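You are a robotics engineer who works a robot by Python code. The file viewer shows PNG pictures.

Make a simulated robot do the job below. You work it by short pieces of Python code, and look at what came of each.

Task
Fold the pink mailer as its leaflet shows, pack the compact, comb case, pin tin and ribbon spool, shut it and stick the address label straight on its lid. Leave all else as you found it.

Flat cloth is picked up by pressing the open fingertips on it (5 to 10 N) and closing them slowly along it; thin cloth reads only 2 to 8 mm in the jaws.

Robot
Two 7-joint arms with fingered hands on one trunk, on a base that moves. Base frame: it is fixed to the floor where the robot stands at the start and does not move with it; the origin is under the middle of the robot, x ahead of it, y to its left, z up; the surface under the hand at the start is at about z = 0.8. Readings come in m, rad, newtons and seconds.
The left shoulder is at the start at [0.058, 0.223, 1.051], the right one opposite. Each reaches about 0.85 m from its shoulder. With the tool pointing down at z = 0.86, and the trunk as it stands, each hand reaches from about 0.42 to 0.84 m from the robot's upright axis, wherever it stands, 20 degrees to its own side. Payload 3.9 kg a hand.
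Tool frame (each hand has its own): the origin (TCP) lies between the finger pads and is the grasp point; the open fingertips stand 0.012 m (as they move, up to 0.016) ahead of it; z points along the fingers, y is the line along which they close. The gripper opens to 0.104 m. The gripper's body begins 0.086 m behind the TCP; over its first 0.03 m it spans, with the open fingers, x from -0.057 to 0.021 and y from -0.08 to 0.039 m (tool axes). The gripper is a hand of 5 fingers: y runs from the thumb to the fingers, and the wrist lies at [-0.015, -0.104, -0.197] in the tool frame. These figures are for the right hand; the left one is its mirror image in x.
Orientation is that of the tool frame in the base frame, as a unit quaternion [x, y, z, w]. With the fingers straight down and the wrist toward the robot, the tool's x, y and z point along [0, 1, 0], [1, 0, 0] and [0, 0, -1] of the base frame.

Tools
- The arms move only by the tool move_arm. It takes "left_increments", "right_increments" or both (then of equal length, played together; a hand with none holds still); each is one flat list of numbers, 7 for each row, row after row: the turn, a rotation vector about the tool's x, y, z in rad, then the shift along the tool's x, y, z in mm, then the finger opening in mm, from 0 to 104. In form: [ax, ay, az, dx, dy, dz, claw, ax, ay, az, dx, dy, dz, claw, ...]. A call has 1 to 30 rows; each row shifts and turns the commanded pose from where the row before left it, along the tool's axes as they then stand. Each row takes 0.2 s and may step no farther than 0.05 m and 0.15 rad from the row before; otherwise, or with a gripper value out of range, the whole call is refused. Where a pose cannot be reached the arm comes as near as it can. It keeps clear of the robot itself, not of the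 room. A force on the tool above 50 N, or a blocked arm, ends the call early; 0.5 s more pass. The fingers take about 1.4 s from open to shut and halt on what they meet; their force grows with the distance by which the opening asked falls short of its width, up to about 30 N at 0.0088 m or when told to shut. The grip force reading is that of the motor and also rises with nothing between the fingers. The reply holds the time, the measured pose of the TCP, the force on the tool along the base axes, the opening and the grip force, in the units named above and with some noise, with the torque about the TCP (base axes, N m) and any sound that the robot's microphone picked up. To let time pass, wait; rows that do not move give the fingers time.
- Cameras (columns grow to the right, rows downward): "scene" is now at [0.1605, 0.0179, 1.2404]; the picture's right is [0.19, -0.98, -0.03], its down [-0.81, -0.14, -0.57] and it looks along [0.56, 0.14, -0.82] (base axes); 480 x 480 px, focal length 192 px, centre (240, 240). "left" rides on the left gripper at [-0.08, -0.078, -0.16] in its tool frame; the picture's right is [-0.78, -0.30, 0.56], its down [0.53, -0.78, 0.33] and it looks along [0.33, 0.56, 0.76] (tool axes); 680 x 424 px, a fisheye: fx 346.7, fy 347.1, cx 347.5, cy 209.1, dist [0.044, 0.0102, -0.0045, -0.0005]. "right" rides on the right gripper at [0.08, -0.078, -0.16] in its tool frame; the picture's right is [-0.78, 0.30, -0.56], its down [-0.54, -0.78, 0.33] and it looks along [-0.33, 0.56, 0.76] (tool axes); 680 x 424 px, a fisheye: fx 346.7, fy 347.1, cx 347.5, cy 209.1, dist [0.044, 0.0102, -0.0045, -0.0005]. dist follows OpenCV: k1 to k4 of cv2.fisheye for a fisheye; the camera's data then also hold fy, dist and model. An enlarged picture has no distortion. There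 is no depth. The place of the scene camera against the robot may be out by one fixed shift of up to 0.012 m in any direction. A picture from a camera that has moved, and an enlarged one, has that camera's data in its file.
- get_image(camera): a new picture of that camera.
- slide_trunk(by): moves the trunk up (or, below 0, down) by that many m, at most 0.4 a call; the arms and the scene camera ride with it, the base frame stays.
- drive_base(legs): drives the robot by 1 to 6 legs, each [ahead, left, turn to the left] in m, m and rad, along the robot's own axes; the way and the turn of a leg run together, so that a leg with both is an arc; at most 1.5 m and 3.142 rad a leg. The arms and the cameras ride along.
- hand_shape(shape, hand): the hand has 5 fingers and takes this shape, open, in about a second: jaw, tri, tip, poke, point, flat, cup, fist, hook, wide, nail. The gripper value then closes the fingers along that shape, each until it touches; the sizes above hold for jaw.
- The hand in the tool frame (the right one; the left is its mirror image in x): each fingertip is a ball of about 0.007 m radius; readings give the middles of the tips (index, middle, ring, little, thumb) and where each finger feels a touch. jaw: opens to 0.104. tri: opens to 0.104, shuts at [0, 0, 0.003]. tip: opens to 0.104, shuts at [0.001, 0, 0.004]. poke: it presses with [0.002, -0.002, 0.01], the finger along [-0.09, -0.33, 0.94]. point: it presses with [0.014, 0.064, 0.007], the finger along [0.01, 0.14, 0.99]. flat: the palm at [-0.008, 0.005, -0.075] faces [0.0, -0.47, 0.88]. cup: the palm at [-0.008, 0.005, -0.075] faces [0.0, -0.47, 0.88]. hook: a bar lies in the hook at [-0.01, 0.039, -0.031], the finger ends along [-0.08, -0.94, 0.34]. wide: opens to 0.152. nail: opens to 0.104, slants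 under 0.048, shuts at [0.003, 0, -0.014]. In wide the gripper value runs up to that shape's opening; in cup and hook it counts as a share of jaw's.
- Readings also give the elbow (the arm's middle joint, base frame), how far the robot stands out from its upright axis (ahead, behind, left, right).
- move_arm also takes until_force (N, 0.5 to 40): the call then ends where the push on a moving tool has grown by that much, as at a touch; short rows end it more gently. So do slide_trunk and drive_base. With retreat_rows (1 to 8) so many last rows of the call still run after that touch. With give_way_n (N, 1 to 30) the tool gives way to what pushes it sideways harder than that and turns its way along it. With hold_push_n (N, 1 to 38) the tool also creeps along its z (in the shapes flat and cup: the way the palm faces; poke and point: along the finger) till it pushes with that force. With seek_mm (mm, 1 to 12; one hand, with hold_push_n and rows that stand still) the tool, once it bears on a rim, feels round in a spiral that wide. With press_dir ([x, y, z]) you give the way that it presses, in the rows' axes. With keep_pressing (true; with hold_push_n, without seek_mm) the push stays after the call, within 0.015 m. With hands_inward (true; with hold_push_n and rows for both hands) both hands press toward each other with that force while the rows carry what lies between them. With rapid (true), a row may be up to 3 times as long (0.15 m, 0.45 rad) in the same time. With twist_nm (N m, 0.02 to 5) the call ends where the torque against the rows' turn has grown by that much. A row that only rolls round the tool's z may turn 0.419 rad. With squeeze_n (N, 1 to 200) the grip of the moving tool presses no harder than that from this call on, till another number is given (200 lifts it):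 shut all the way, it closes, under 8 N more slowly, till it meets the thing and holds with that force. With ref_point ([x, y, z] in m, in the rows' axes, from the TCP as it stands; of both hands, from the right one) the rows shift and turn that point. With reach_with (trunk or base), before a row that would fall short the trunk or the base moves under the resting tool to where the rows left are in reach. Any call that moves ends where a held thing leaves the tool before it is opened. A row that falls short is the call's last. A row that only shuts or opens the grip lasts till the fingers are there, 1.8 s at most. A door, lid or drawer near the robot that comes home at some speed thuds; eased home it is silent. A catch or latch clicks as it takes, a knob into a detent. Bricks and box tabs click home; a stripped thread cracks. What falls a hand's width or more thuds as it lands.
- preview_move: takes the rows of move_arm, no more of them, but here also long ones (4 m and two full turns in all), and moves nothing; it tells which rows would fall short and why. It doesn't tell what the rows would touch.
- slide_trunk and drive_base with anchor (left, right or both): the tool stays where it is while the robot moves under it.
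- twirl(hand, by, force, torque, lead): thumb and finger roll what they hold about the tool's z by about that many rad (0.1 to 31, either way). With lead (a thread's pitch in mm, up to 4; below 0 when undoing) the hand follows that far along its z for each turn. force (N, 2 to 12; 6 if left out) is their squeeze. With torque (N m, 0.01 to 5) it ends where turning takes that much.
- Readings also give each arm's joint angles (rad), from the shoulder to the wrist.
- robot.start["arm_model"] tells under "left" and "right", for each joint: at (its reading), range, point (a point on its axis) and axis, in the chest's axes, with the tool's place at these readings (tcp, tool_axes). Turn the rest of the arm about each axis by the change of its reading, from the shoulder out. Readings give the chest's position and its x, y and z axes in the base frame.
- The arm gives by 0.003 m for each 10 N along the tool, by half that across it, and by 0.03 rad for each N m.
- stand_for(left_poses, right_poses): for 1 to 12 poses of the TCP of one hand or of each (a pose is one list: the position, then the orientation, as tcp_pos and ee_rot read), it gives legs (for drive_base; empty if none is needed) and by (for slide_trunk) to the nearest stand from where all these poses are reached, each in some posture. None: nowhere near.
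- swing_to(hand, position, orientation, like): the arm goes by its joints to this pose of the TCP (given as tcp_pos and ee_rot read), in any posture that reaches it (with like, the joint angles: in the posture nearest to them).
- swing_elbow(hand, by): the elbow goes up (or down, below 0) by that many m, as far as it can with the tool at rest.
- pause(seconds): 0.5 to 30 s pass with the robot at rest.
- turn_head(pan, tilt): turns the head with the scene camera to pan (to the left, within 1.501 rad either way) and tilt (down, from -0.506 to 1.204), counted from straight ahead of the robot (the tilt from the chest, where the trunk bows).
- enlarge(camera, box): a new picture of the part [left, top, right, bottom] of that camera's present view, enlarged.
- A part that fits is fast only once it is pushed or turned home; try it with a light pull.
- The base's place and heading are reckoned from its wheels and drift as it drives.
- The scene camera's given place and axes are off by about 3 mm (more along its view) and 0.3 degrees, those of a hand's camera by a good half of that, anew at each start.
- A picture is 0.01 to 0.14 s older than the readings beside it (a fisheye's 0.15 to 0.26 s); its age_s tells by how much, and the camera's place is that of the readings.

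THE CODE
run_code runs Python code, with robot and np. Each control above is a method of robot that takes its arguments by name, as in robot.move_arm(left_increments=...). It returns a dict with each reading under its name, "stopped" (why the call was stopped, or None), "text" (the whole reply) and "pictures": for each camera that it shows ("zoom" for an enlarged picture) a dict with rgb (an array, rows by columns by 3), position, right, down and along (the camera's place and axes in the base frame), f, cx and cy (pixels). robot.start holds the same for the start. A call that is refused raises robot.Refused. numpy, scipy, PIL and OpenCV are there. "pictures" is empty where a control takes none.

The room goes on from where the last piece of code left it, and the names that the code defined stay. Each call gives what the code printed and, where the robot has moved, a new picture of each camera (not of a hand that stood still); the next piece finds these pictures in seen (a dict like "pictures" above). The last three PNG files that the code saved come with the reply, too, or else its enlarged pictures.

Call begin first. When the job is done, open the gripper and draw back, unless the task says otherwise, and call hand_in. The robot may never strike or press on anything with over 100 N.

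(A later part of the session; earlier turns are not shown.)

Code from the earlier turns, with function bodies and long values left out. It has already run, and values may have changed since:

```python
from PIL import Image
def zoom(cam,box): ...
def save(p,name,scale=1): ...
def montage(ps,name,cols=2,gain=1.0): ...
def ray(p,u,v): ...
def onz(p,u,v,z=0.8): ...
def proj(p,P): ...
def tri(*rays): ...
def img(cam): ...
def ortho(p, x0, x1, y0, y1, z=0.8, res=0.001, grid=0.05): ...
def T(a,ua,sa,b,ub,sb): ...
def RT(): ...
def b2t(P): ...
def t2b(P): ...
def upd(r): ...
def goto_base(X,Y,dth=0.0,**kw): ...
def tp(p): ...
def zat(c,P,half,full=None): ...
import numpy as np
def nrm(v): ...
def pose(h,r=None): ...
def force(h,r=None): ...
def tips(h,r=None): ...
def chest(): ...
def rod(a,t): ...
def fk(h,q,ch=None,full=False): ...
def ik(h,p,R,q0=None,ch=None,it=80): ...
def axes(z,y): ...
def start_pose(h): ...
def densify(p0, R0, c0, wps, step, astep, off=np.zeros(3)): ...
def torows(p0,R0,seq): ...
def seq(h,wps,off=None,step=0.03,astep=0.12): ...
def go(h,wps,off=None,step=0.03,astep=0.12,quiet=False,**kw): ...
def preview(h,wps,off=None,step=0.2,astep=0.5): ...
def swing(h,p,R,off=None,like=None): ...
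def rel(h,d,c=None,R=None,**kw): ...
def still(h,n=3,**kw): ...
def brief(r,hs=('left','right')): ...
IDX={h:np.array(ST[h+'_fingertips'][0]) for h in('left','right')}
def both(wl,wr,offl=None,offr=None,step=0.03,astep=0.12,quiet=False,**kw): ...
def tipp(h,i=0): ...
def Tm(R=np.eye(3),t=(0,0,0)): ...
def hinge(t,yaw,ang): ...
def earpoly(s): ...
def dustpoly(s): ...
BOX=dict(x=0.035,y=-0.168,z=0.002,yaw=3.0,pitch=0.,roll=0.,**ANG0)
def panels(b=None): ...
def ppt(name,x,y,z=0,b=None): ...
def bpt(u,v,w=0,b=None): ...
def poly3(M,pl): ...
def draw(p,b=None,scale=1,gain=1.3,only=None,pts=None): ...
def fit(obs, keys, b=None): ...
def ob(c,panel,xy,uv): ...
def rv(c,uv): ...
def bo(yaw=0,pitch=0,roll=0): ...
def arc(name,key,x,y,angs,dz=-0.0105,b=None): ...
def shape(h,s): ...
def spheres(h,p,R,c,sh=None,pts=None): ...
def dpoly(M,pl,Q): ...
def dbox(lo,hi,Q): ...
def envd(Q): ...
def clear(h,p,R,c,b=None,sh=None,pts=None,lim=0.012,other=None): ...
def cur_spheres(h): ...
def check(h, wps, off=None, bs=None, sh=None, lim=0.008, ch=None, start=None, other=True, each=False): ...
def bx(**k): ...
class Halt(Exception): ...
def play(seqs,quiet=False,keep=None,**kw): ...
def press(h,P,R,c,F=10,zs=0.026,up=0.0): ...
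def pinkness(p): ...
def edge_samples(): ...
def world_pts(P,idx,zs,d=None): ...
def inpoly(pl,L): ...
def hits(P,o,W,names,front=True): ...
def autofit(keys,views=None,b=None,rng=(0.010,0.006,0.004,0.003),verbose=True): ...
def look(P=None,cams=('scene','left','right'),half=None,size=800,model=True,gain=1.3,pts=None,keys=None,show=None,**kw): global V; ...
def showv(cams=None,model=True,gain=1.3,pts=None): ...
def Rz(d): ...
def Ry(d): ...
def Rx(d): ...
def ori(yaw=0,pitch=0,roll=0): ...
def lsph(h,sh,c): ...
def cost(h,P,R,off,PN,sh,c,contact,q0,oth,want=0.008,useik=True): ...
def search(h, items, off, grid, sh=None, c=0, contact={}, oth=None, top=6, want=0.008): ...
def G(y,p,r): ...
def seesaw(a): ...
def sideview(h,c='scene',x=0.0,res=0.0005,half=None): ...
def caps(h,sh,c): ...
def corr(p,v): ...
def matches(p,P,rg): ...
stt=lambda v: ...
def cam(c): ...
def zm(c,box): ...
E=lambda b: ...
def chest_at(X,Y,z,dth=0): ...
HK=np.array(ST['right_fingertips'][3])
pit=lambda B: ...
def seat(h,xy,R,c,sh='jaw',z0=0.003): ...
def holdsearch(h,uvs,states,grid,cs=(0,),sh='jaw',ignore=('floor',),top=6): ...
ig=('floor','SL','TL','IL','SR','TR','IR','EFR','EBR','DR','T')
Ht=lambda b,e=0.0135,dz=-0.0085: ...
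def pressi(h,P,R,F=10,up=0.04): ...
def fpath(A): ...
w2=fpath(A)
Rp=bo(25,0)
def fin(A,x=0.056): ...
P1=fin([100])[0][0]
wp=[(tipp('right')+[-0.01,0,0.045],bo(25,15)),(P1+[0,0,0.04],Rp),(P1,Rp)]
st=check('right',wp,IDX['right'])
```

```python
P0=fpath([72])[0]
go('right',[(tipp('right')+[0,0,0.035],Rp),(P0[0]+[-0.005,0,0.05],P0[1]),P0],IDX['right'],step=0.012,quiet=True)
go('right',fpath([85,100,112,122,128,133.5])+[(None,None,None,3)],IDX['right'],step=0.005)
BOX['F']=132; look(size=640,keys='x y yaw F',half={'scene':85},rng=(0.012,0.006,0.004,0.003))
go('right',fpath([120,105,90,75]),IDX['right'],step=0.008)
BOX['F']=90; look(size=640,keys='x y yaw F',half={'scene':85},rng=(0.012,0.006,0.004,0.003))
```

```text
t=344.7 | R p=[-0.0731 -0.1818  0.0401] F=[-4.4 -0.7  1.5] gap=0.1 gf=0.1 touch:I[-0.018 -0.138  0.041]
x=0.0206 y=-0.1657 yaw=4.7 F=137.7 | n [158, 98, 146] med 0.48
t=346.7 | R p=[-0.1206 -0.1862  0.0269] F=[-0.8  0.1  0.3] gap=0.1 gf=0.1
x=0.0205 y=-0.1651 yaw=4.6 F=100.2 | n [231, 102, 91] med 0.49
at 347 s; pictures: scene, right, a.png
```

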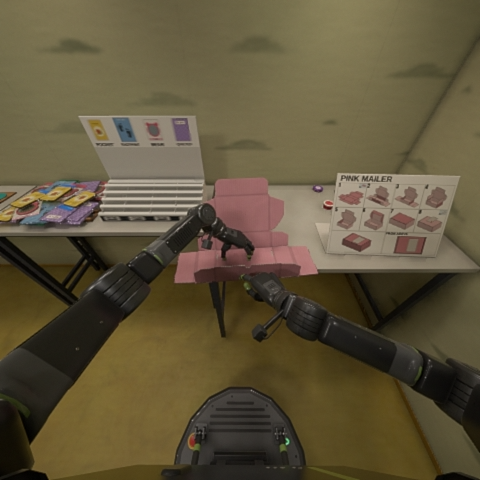

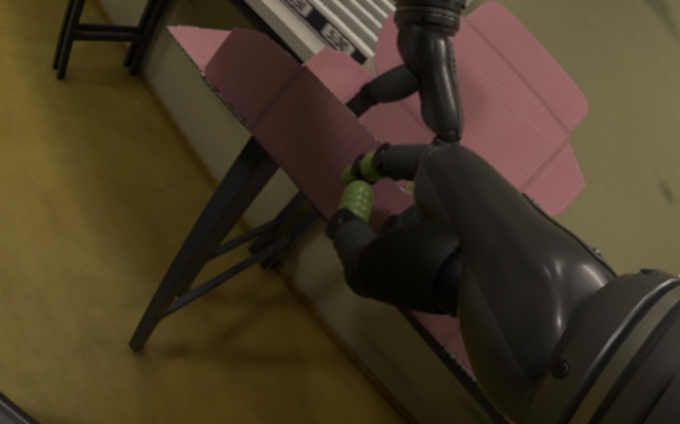

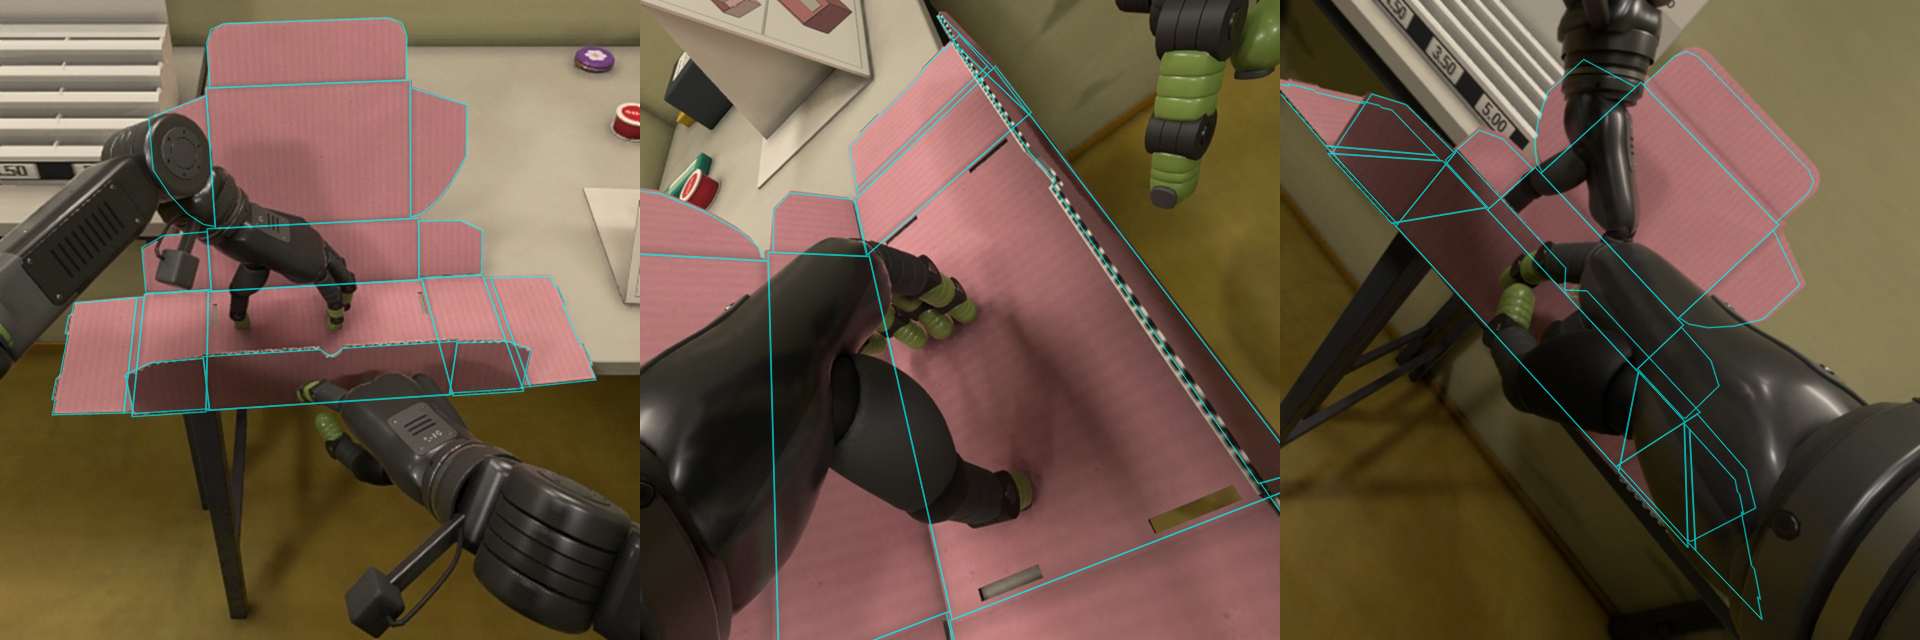

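```python
P1=fin([104])[0][0]
go('right',[(tipp('right')+[-0.005,0,0.045],bo(25,15)),(P1+[0,0,0.04],Rp),(P1,Rp)],IDX['right'],step=0.012,quiet=True)
tgt=82
for it in range(4):
    go('right',fin(np.linspace(98,tgt,4))+[(None,None,None,3)],IDX['right'],step=0.006,quiet=True)
    go('right',fin([95,106]),IDX['right'],step=0.008,quiet=True)
    BOX['F']-=3; look(size=640,keys='x y F',half={'scene':85},rng=(0.012,0.006,0.004,0.003)); print(tgt)
    if BOX['F']<91.5: break
    tgt-=max(1.5,(BOX['F']-90.5)*0.9)
```

```text
x=0.0219 y=-0.1652 F=87.9 | n [198, 50, 82] med 0.61
82
at 353 s; pictures: scene, right, a.png
```

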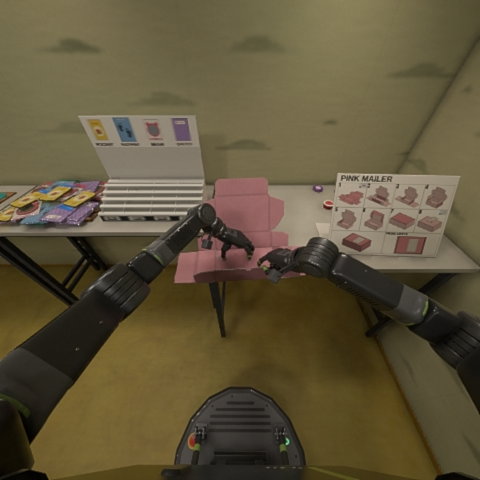

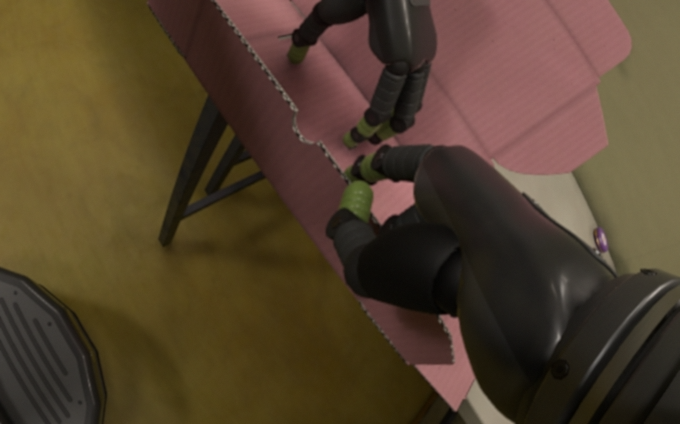

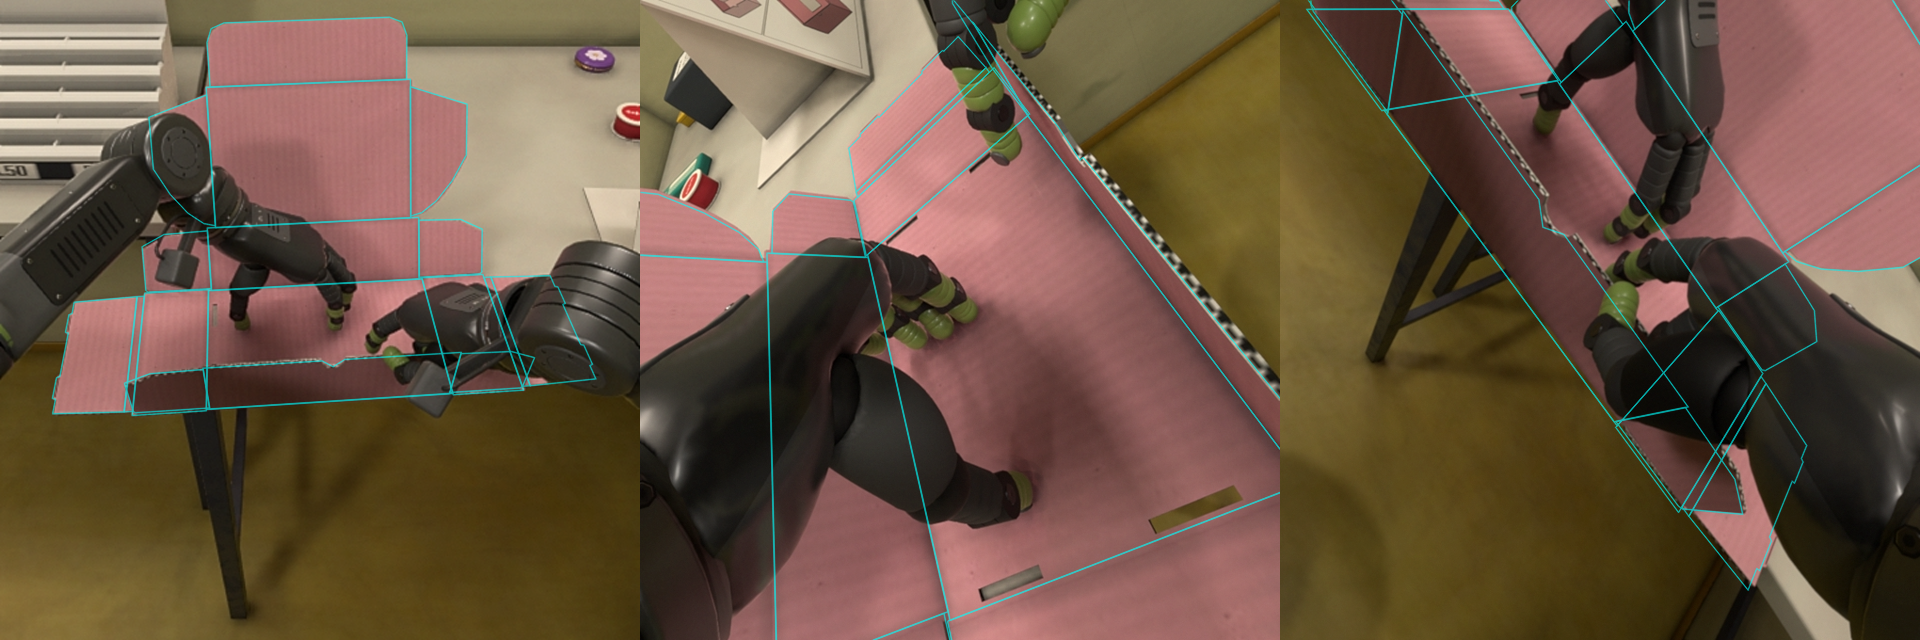

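```python
go('right',[(tipp('right')+[0,0,0.04],Rp),([-0.05,-0.30,0.16],bo(15,5))],IDX['right'],step=0.015,quiet=True)
rel('left',[0,0,0.11],keep=False,quiet=True)
go('left',[([-0.02,0.04,0.15],bo(-60))],quiet=True)
shape('left','point'); shape('right','hook')
look(size=640,keys='x y yaw B L F EFL EFR',P=bpt(0.03,0,0.06),half={'scene':85})
uvs=[(0.005,0.14),(0.005,0.155),(0.015,0.155)]
res=holdsearch('left',uvs,[bx(B=138,L=10),bx(B=125,L=10)],G(range(-100,-29,10),range(-10,26,5),range(-30,46,10)),(0,),'point',ig)
for uv in uvs: print([r[:3] for r in res if r[1]==uv][:3])
pit=lambda B: np.interp(B,[70,138],[0,55])
for X,Y,z in[(-0.53,-0.14,0.387),(-0.53,-0.08,0.387),(-0.53,-0.08,0.44),(-0.56,-0.05,0.40)]:
    out=[]
    for B_,L_ in((54,0),(80,10),(100,10),(120,10),(138,10)):
        R=bo(0,pit(B_),14); q,e,m,_=ik('right',Ht(bx(B=B_,L=L_))-R@HK,R,None,chest_at(X,Y,z)); out.append('%.2f'%m if e<0.002 else 'NO%.3f'%e)
    print(X,Y,z,out)
```

```text
x=0.0209 y=-0.1644 yaw=4.6 B=57.5 L=0.4 F=88.9 EFL=-0.9 EFR=-0.4 | n [289, 192, 255] med 0.59
[((0.0179, 'DL'), (0.005, 0.14), (-90, 15, 40)), ((0.0156, 'DL'), (0.005, 0.14), (-100, 10, 40)), ((0.0148, 'EFL'), (0.005, 0.14), (-40, 15, -20))]
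[((0.0272, 'DL'), (0.005, 0.155), (-90, 15, 40)), ((0.0241, 'DL'), (0.005, 0.155), (-80, 15, 40)), ((0.023, 'DL'), (0.005, 0.155), (-90, 10, 40))]
[((0.0211, 'EBL'), (0.015, 0.155), (-80, 15, 40)), ((0.0204, 'EBL'), (0.015, 0.155), (-90, 15, 40)), ((0.0203, 'EBL'), (0.015, 0.155), (-90, 10, 40))]
-0.53 -0.14 0.387 ['NO0.045', '0.63', '0.58', '0.38', '0.47']
-0.53 -0.08 0.387 ['NO0.026', '0.78', '0.52', '0.26', '0.34']
-0.53 -0.08 0.44 ['NO0.037', '0.75', '0.57', '0.37', '0.51']
-0.56 -0.05 0.4 ['NO0.055', '0.78', '0.60', '0.33', '0.40']
at 362 s; pictures: scene, right, left, a.png
```

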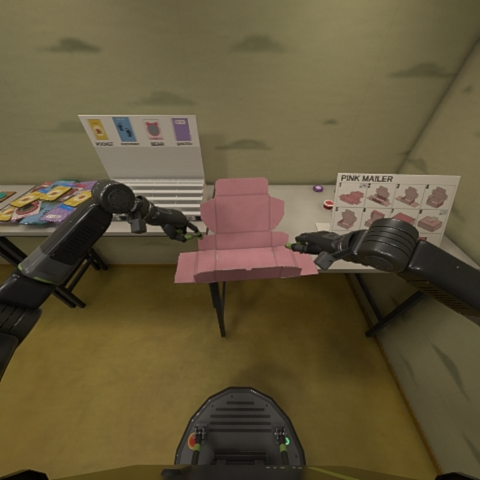

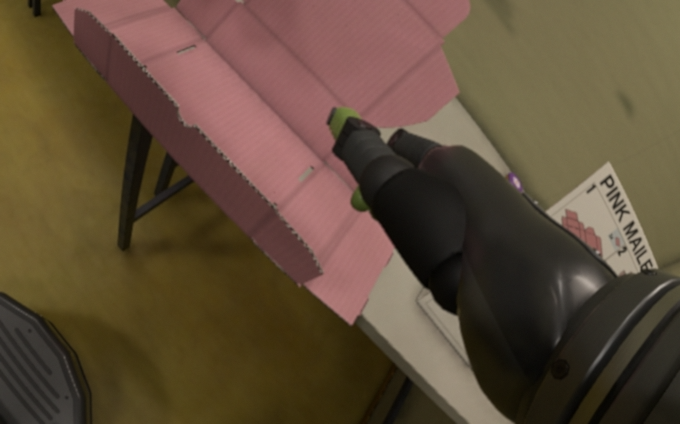

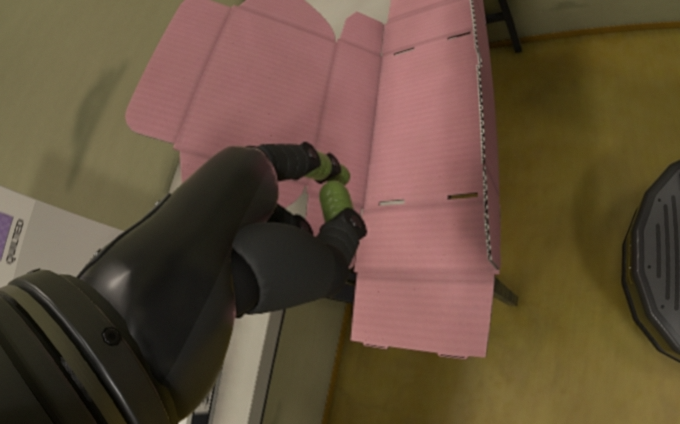

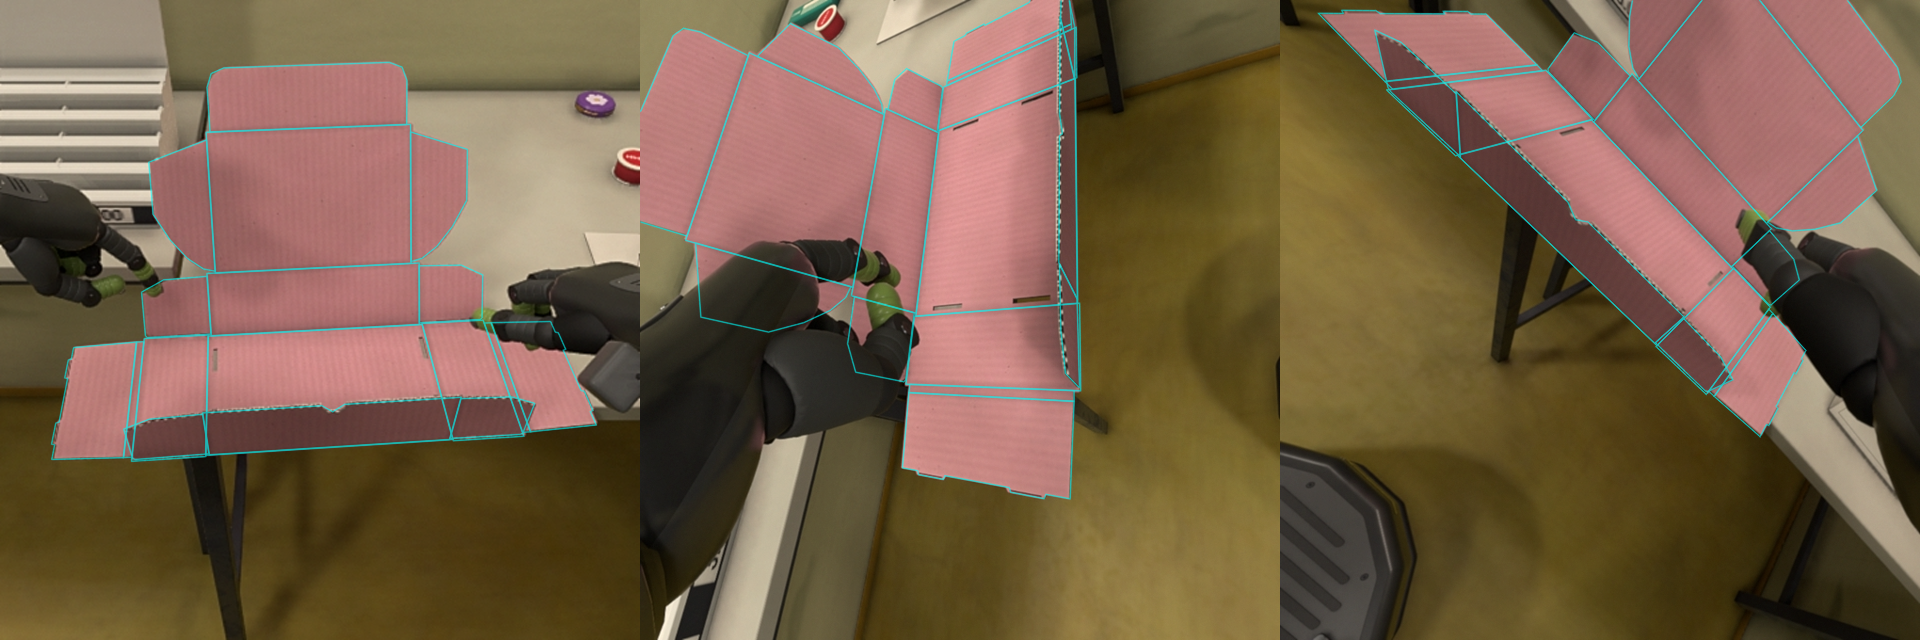

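```python
both([([-0.04,0.06,0.15],bo(-60))],[([-0.05,-0.30,0.2],bo(5,0,10))],quiet=True)
goto_base(-0.48,-0.09); upd(robot.slide_trunk(by=0.04)); print(chest()[0])
look(size=640,keys='x y yaw B L F',P=bpt(0.03,0,0.06),half={'scene':85})
RLh=bo(-80,13,35); Ph=bpt(0.016,0.146)
check('left',[([Ph[0],Ph[1]+0.02,0.10],RLh),([Ph[0],Ph[1],0.01],RLh)],IDX['left'])
pressi('left',Ph,RLh,F=15,up=0.08)
print(clear('left',*pose('left'),0,bx(B=138,L=10),lim=0.025))
b0=dict(BOX); pit=lambda B: np.interp(B,[55,75,138],[5,5,55])
wp=[([0.1,-0.2,0.33],bo(0,5,14)),(Ht(BOX,-0.035,0.0)+[0,0,0.01],bo(0,5,14)),(Ht(BOX,-0.02,-0.022),bo(0,5,14)),(Ht(BOX,0.012,-0.016),bo(0,5,14))]
st=check('right',wp,HK)
Bs=list(range(60,139,6)); Lf=lambda B: min(10,(B-57)*0.6)
wps=[(Ht(bx(B=B_,L=Lf(B_)),0.013),bo(0,pit(B_),14)) for B_ in Bs]
check('right',wps,HK,[bx(B=B_,L=Lf(B_)) for B_ in Bs],lim=0.002,start=st); print(preview('right',wp+wps,HK))
```

```text
[-0.5066 -0.0862  0.4248]
x=0.0210 y=-0.1648 yaw=4.5 B=57.9 L=-0.4 F=88.3 | n [309, 196, 228] med 0.50
0 ok m0.68 
1 ok m0.74 SL:I=0 table:I=3 IL:T=4 TL:T=5
t=372.4 | L p=[0.0312 0.0459 0.0022] F=[-1.   2.7  8. ] gap=0.2 gf=0.0 touch:I[ 0.028 -0.024  0.002]
{'floor:I': 0.020138272078225286, 'EBL:I': 0.019021755693019803, 'EBL:M': 0.01638747019906557, 'EBL:R': 0.017714085614097555, 'DL:P': 0.017226245558739008, 'DL:I': 0.017124043942813916, 'DL:M': 0.022789367095559405, 'SL:I': -0.0030855529157559564, 'SL:T': 0.005225240927795433, 'TL:T': 0.0006543473610740157, 'IL:T': -0.0007579549944731149, 'table:I': -8.55529157559572e-05, 'table:T': 0.014806984544235478}
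0 ok m0.56 
1 ok m0.45 
2 ok m0.37 
3 ok m0.44 T:L=8
0 ok m0.53 T:L=0
1 ok m0.67 T:L=0
2 ok m0.75 T:L=0
3 ok m0.80 T:L=0
4 ok m0.75 T:L=0
5 ok m0.61 T:L=0
6 ok m0.48 T:L=0
7 ok m0.38 T:L=0
8 ok m0.30 T:L=-0
9 ok m0.26 T:L=-0
10 ok m0.24 T:L=-0
11 ok m0.26 T:L=-0
12 ok m0.31 T:L=-0
13 ok m0.40 T:L=-0
every row is in reach
right fingertips at the last pose, as now bent (base frame): [[0.072, 0.346, 0.97], [0.084, 0.332, 0.965], [0.082, 0.313, 0.959], [0.07, 0.291, 0.955], [0.048, 0.373, 1.006]]
at 372 s; pictures: scene, right, left, a.png
```

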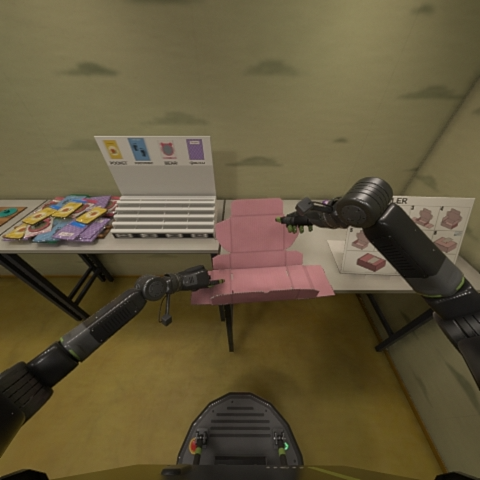

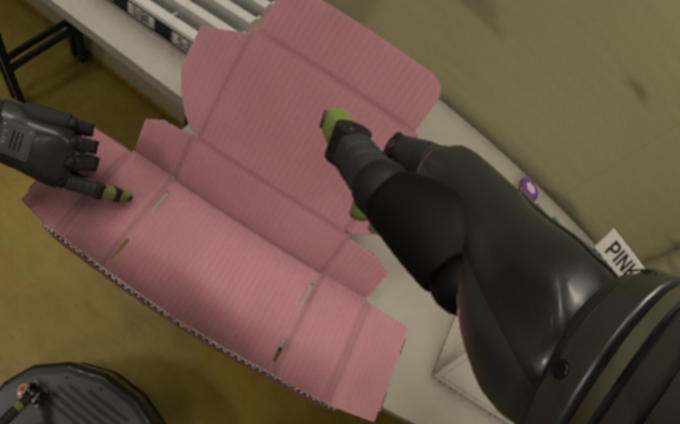

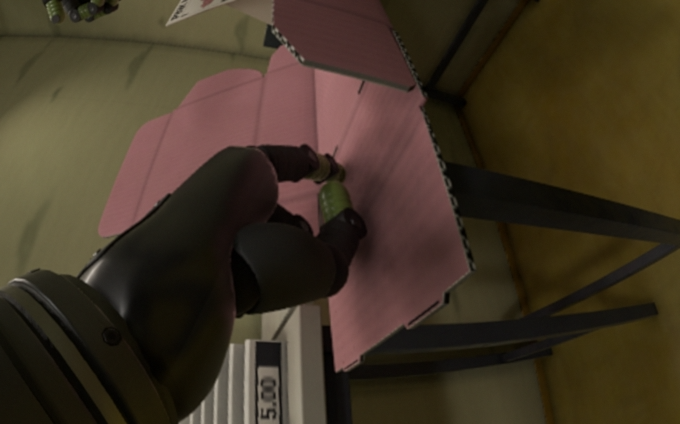

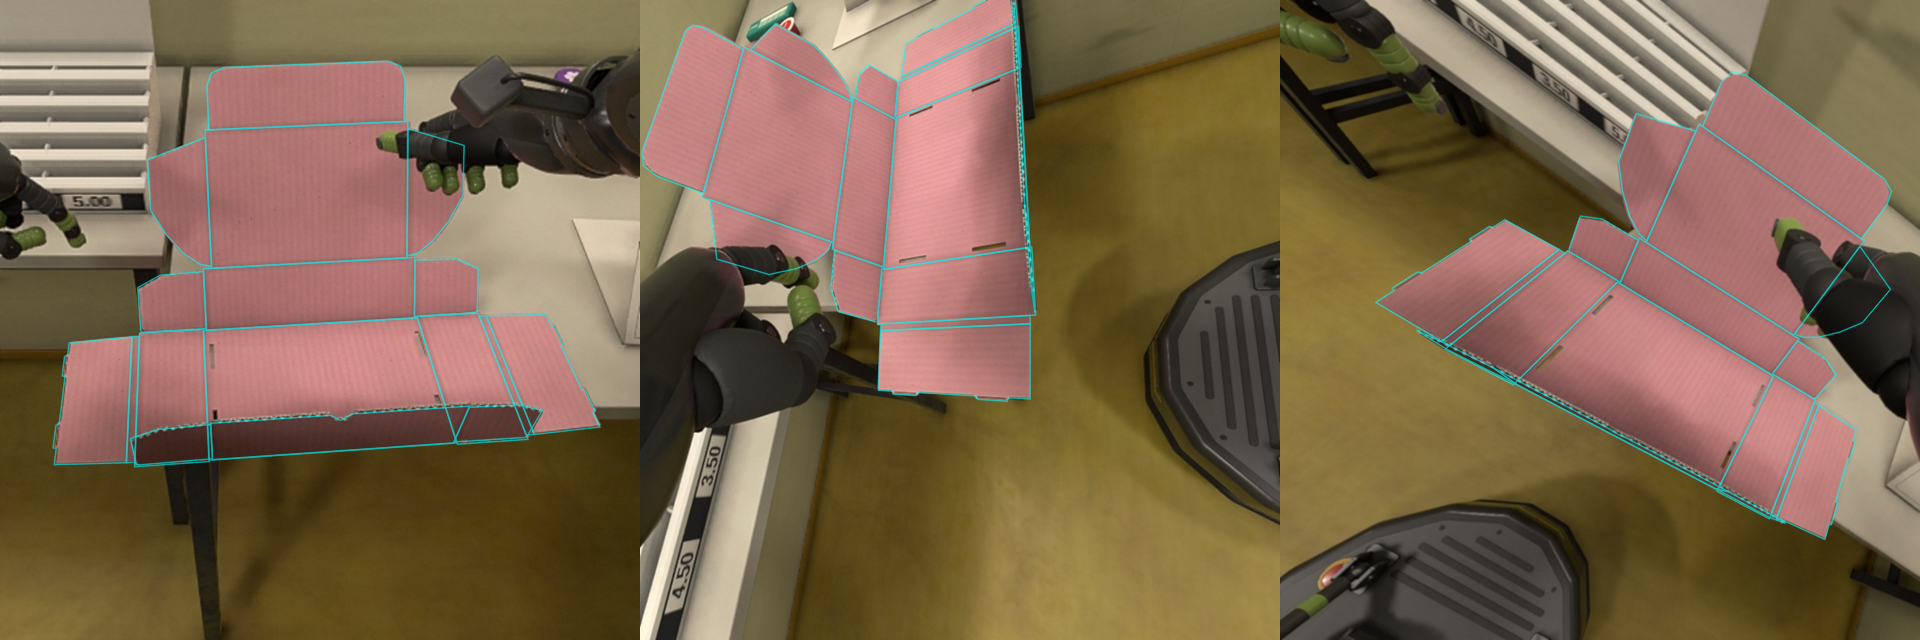

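```python
rel('left',[0,0,-0.004],keep=True,quiet=True); still('left',3,keep=True)
go('right',wp[:2],HK,quiet=True); go('right',wp[2:],HK,step=0.008)
go('right',wps[:9],HK,step=0.009); BOX.update(B=108,L=10)
look(size=640,keys='x y yaw pitch B L',P=bpt(0.0,0,0.1),half={'scene':95})
print(E(BOX),tipp('right',3),Ht(BOX))
```

```text
off target left [ 0.0025 -0.0002  0.0089] 0.03
  off target left [ 0.0015 -0.0007  0.0098] 0.032
t=374.1 | L p=[0.0307 0.0452 0.0027] F=[ 0.7  1.6 12.8] gap=0.0 gf=0.0 touch:I[ 0.028 -0.026  0.004]
t=379.6 | R p=[ 0.2238 -0.0854  0.1985] F=[ 0.1 -0.2  0.3] gap=40.1 gf=0.1
t=388.5 | R p=[-0.0169 -0.102   0.2149] F=[0.2 0.9 0.9] gap=40.1 gf=0.1 touch:L[-0.015 -0.157  0.237]
x=0.0223 y=-0.1678 yaw=4.5 pitch=0.4 B=109.9 L=7.8 | n [154, 166, 101] med 0.46
[-0.0216 -0.1913  0.2483] [-0.0099 -0.1569  0.2399] [-0.0098 -0.1603  0.2409]
at 389 s; pictures: scene, right, left, a.png
```

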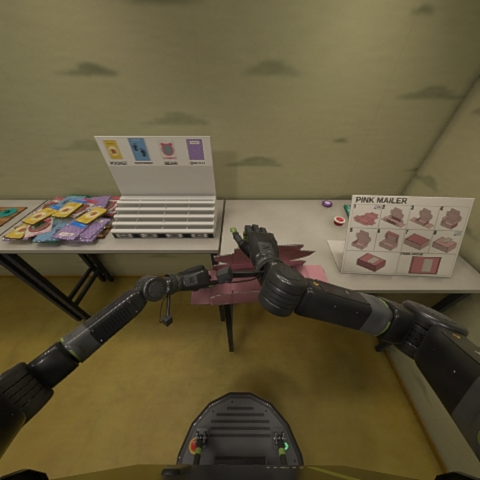

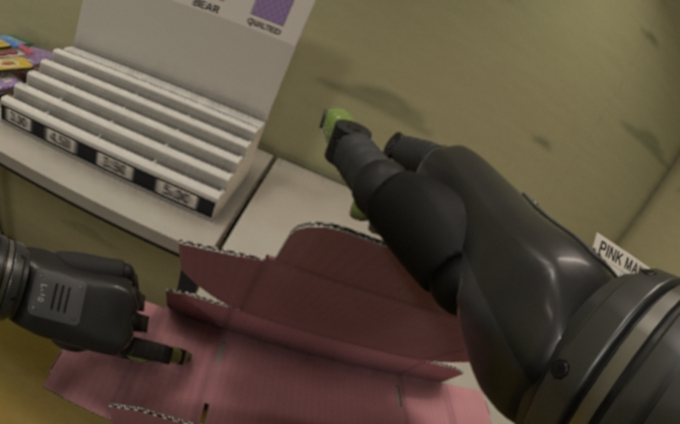

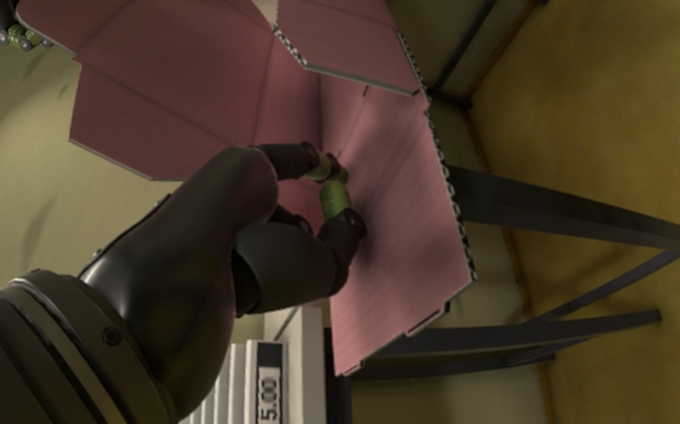

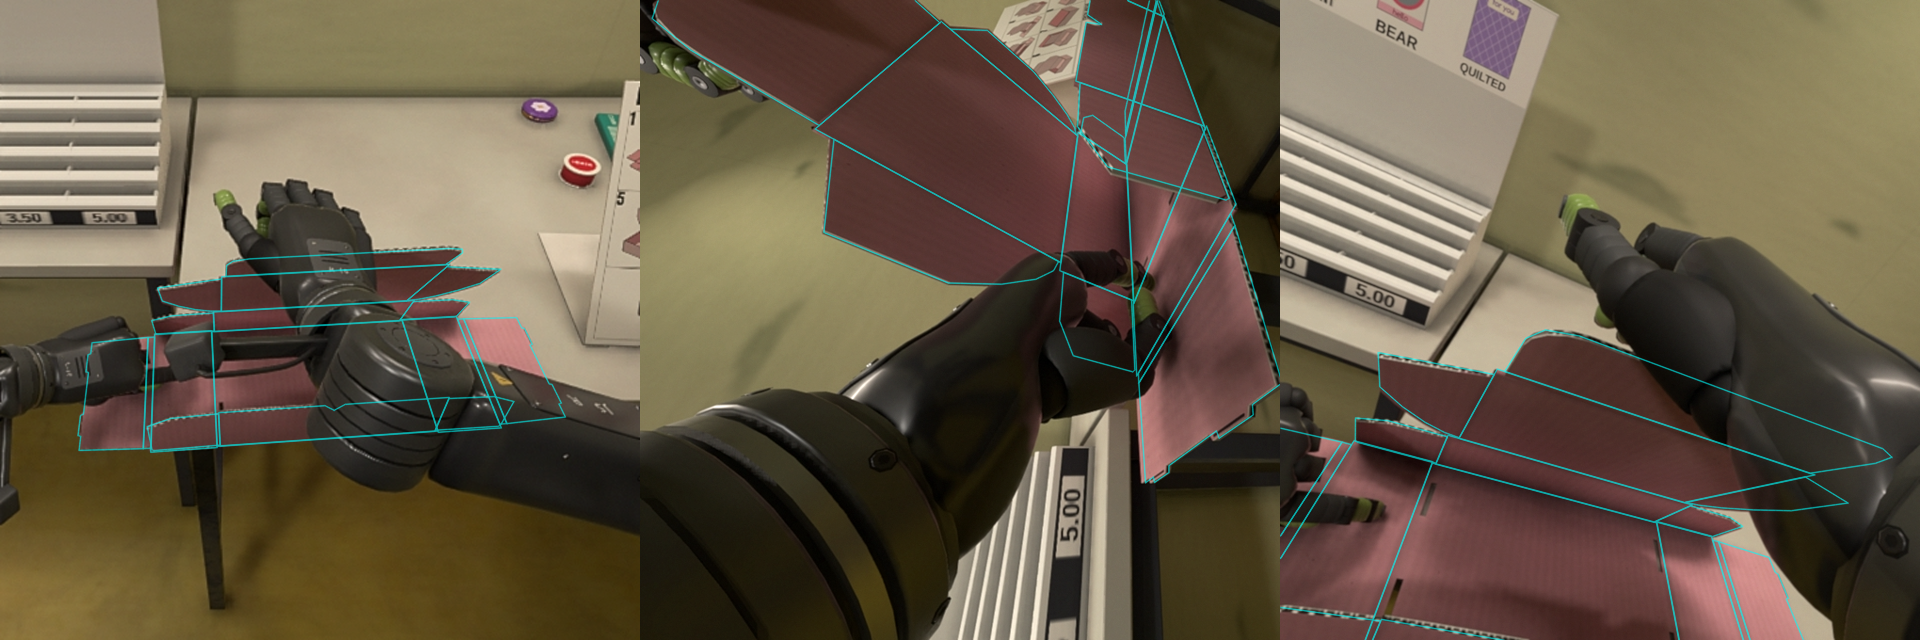

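```python
BOX['pitch']=0
wps=[(Ht(bx(B=B_,L=8),0.013),bo(0,pit(B_),14)) for B_ in(115,121,127,132,137)]
go('right',wps,HK,step=0.009); BOX.update(B=137,L=8)
look(size=640,keys='x y yaw pitch B L',P=bpt(0.0,0,0.08),half={'scene':95}); Image.open('a.png').save('d.png'); BOX['pitch']=0
back=[(Ht(bx(B=B_,L=L_),0.012),bo(0,pit(B_),14)) for B_,L_ in[(130,7),(122,6),(114,5),(106,3),(98,2),(90,0),(84,0)]]
go('right',back,HK,step=0.012); BOX.update(B=93,L=1)
look(size=640,keys='x y yaw B L',P=bpt(0.03,0,0.1),half={'scene':95},rng=(0.02,0.01,0.005,0.003))
print(E(BOX),tipp('right',3),Ht(BOX))
```

```text
t=392.4 | R p=[-0.1016 -0.114   0.1401] F=[ 1.  -0.5  1.2] gap=40.1 gf=0.0 touch:L[-0.112 -0.169  0.158]
x=0.0218 y=-0.1673 yaw=4.4 pitch=-0.1 B=134.4 L=11.3 | n [173, 119, 169] med 0.59
t=398.4 | R p=[ 0.1101 -0.0985  0.2404] F=[-0.1  0.2  0.3] gap=40.0 gf=0.1
x=0.0219 y=-0.1671 yaw=4.4 B=98.7 L=1.7 | n [273, 193, 20] med 0.76
[ 0.0474 -0.1853  0.2724] [ 0.1288 -0.1512  0.2617] [ 0.0565 -0.1545  0.2613]
at 398 s; pictures: scene, right, left, d.png, a.png
```

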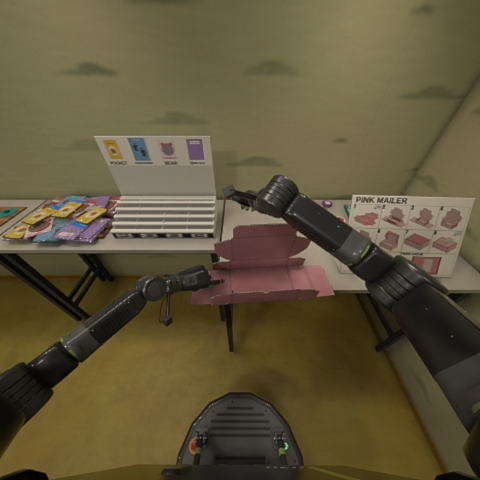

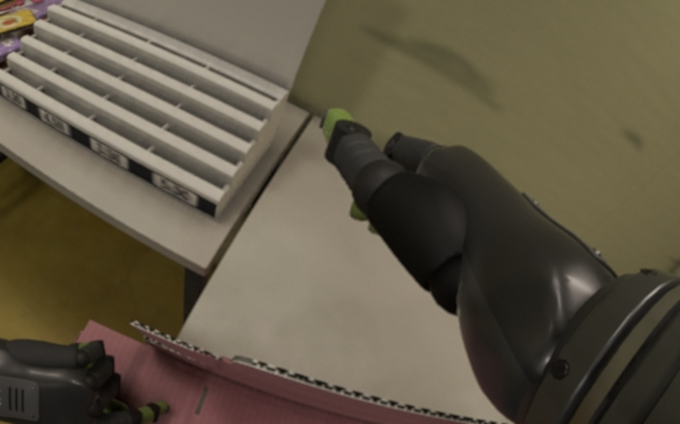

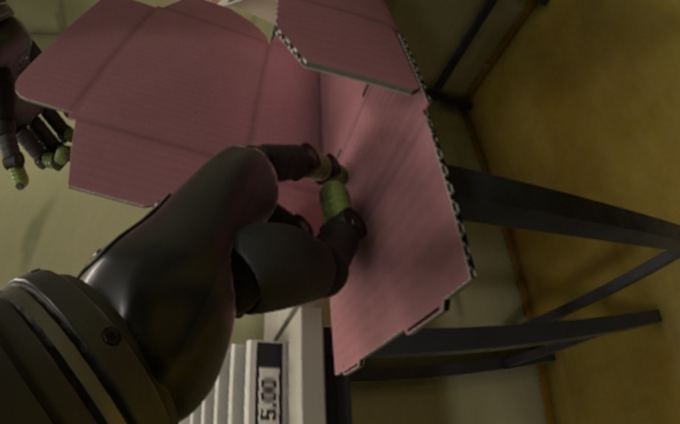

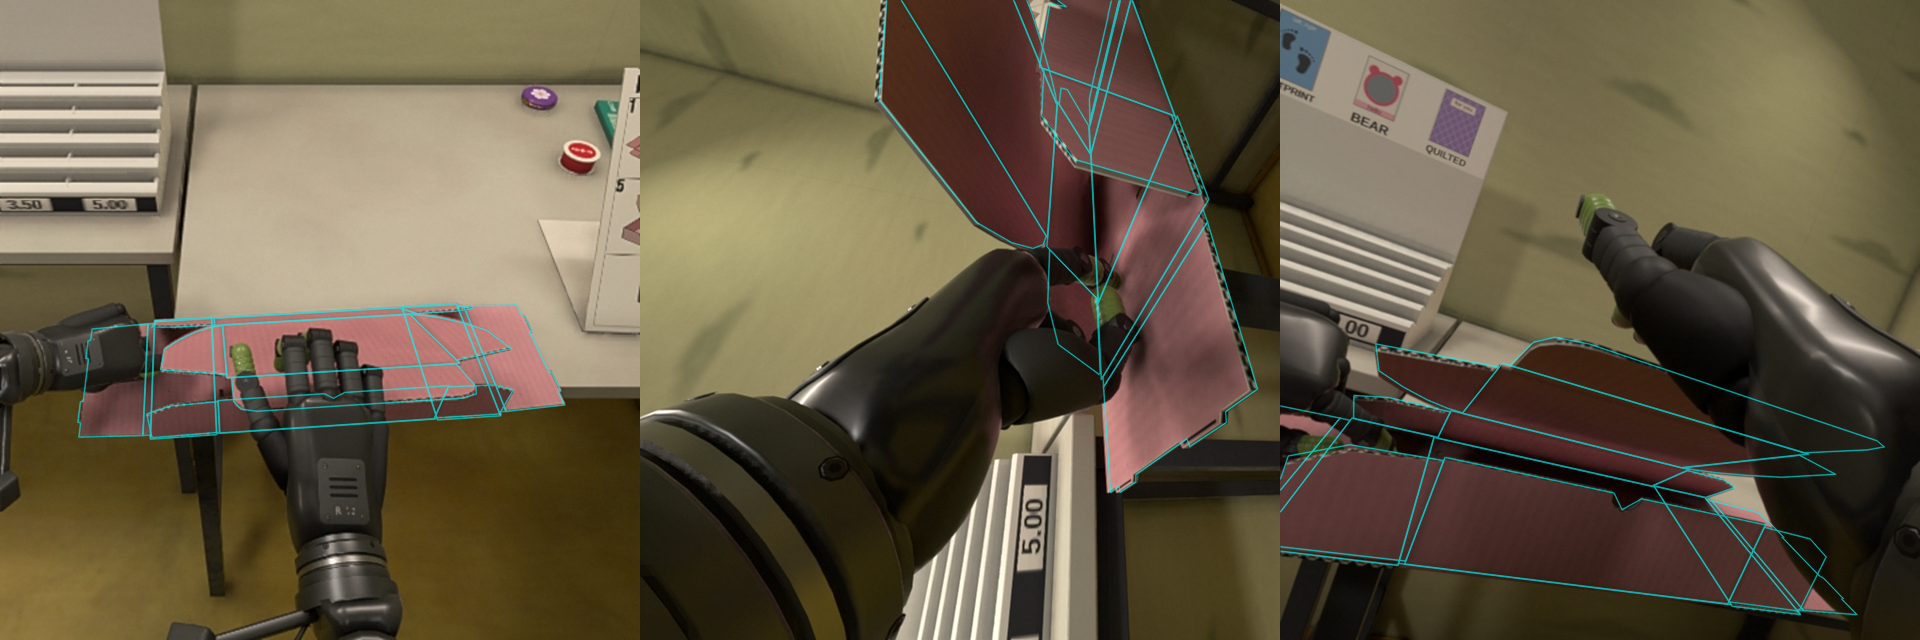

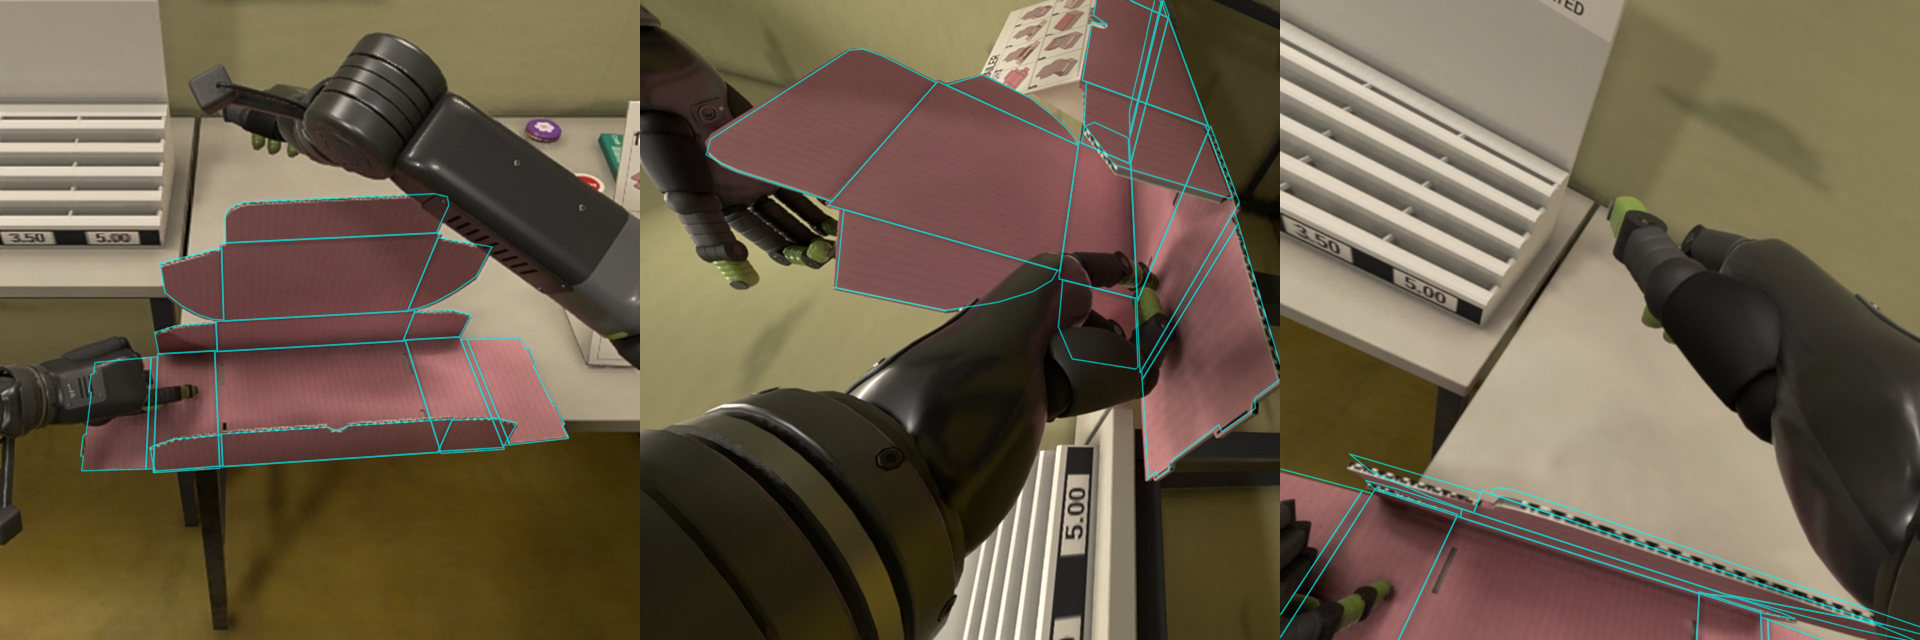

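```python
go('right',[(tipp('right',3)+[0,0,0.06],None),([0.0,-0.22,0.33],bo(5,5,10)),([-0.04,-0.26,0.25],bo(15,10,0))],HK,quiet=True)
shape('right','point')
Rp=bo(20,25)
Lp=lambda B_,L_,dz=0.009: ppt('L',0.11,-0.02,dz,bx(B=B_,L=L_))
wp=[(Lp(99,2,0.05),Rp),(Lp(99,2,0.015),Rp)]
st=check('right',wp,IDX['right']); check('right',[(Lp(85,-5),Rp)],IDX['right'],[bx(B=85,L=-5)],start=st)
go('right',wp,IDX['right'],step=0.02,quiet=True)
go('right',[(Lp(94,-2),Rp),(Lp(88,-4),Rp,None,5),(None,None,None,2),(Lp(90,0,0.035),Rp)],IDX['right'],step=0.006)
BOX.update(B=91,L=-2)
look(size=640,keys='x y yaw B L F',P=bpt(0.03,0,0.08),half={'scene':95},rng=(0.015,0.008,0.004,0.003))
```

```text
0 ok m0.17 
1 ok m0.37 L:I=8
0 ok m0.47 L:I=0
t=409.4 | R p=[ 0.0157 -0.2179  0.1518] F=[-0.7  0.2 -0.7] gap=0.0 gf=0.1
x=0.0219 y=-0.1672 yaw=4.4 B=86.2 L=-1.0 F=89.0 | n [236, 193, 221] med 0.59
at 409 s; pictures: scene, right, left, a.png
```

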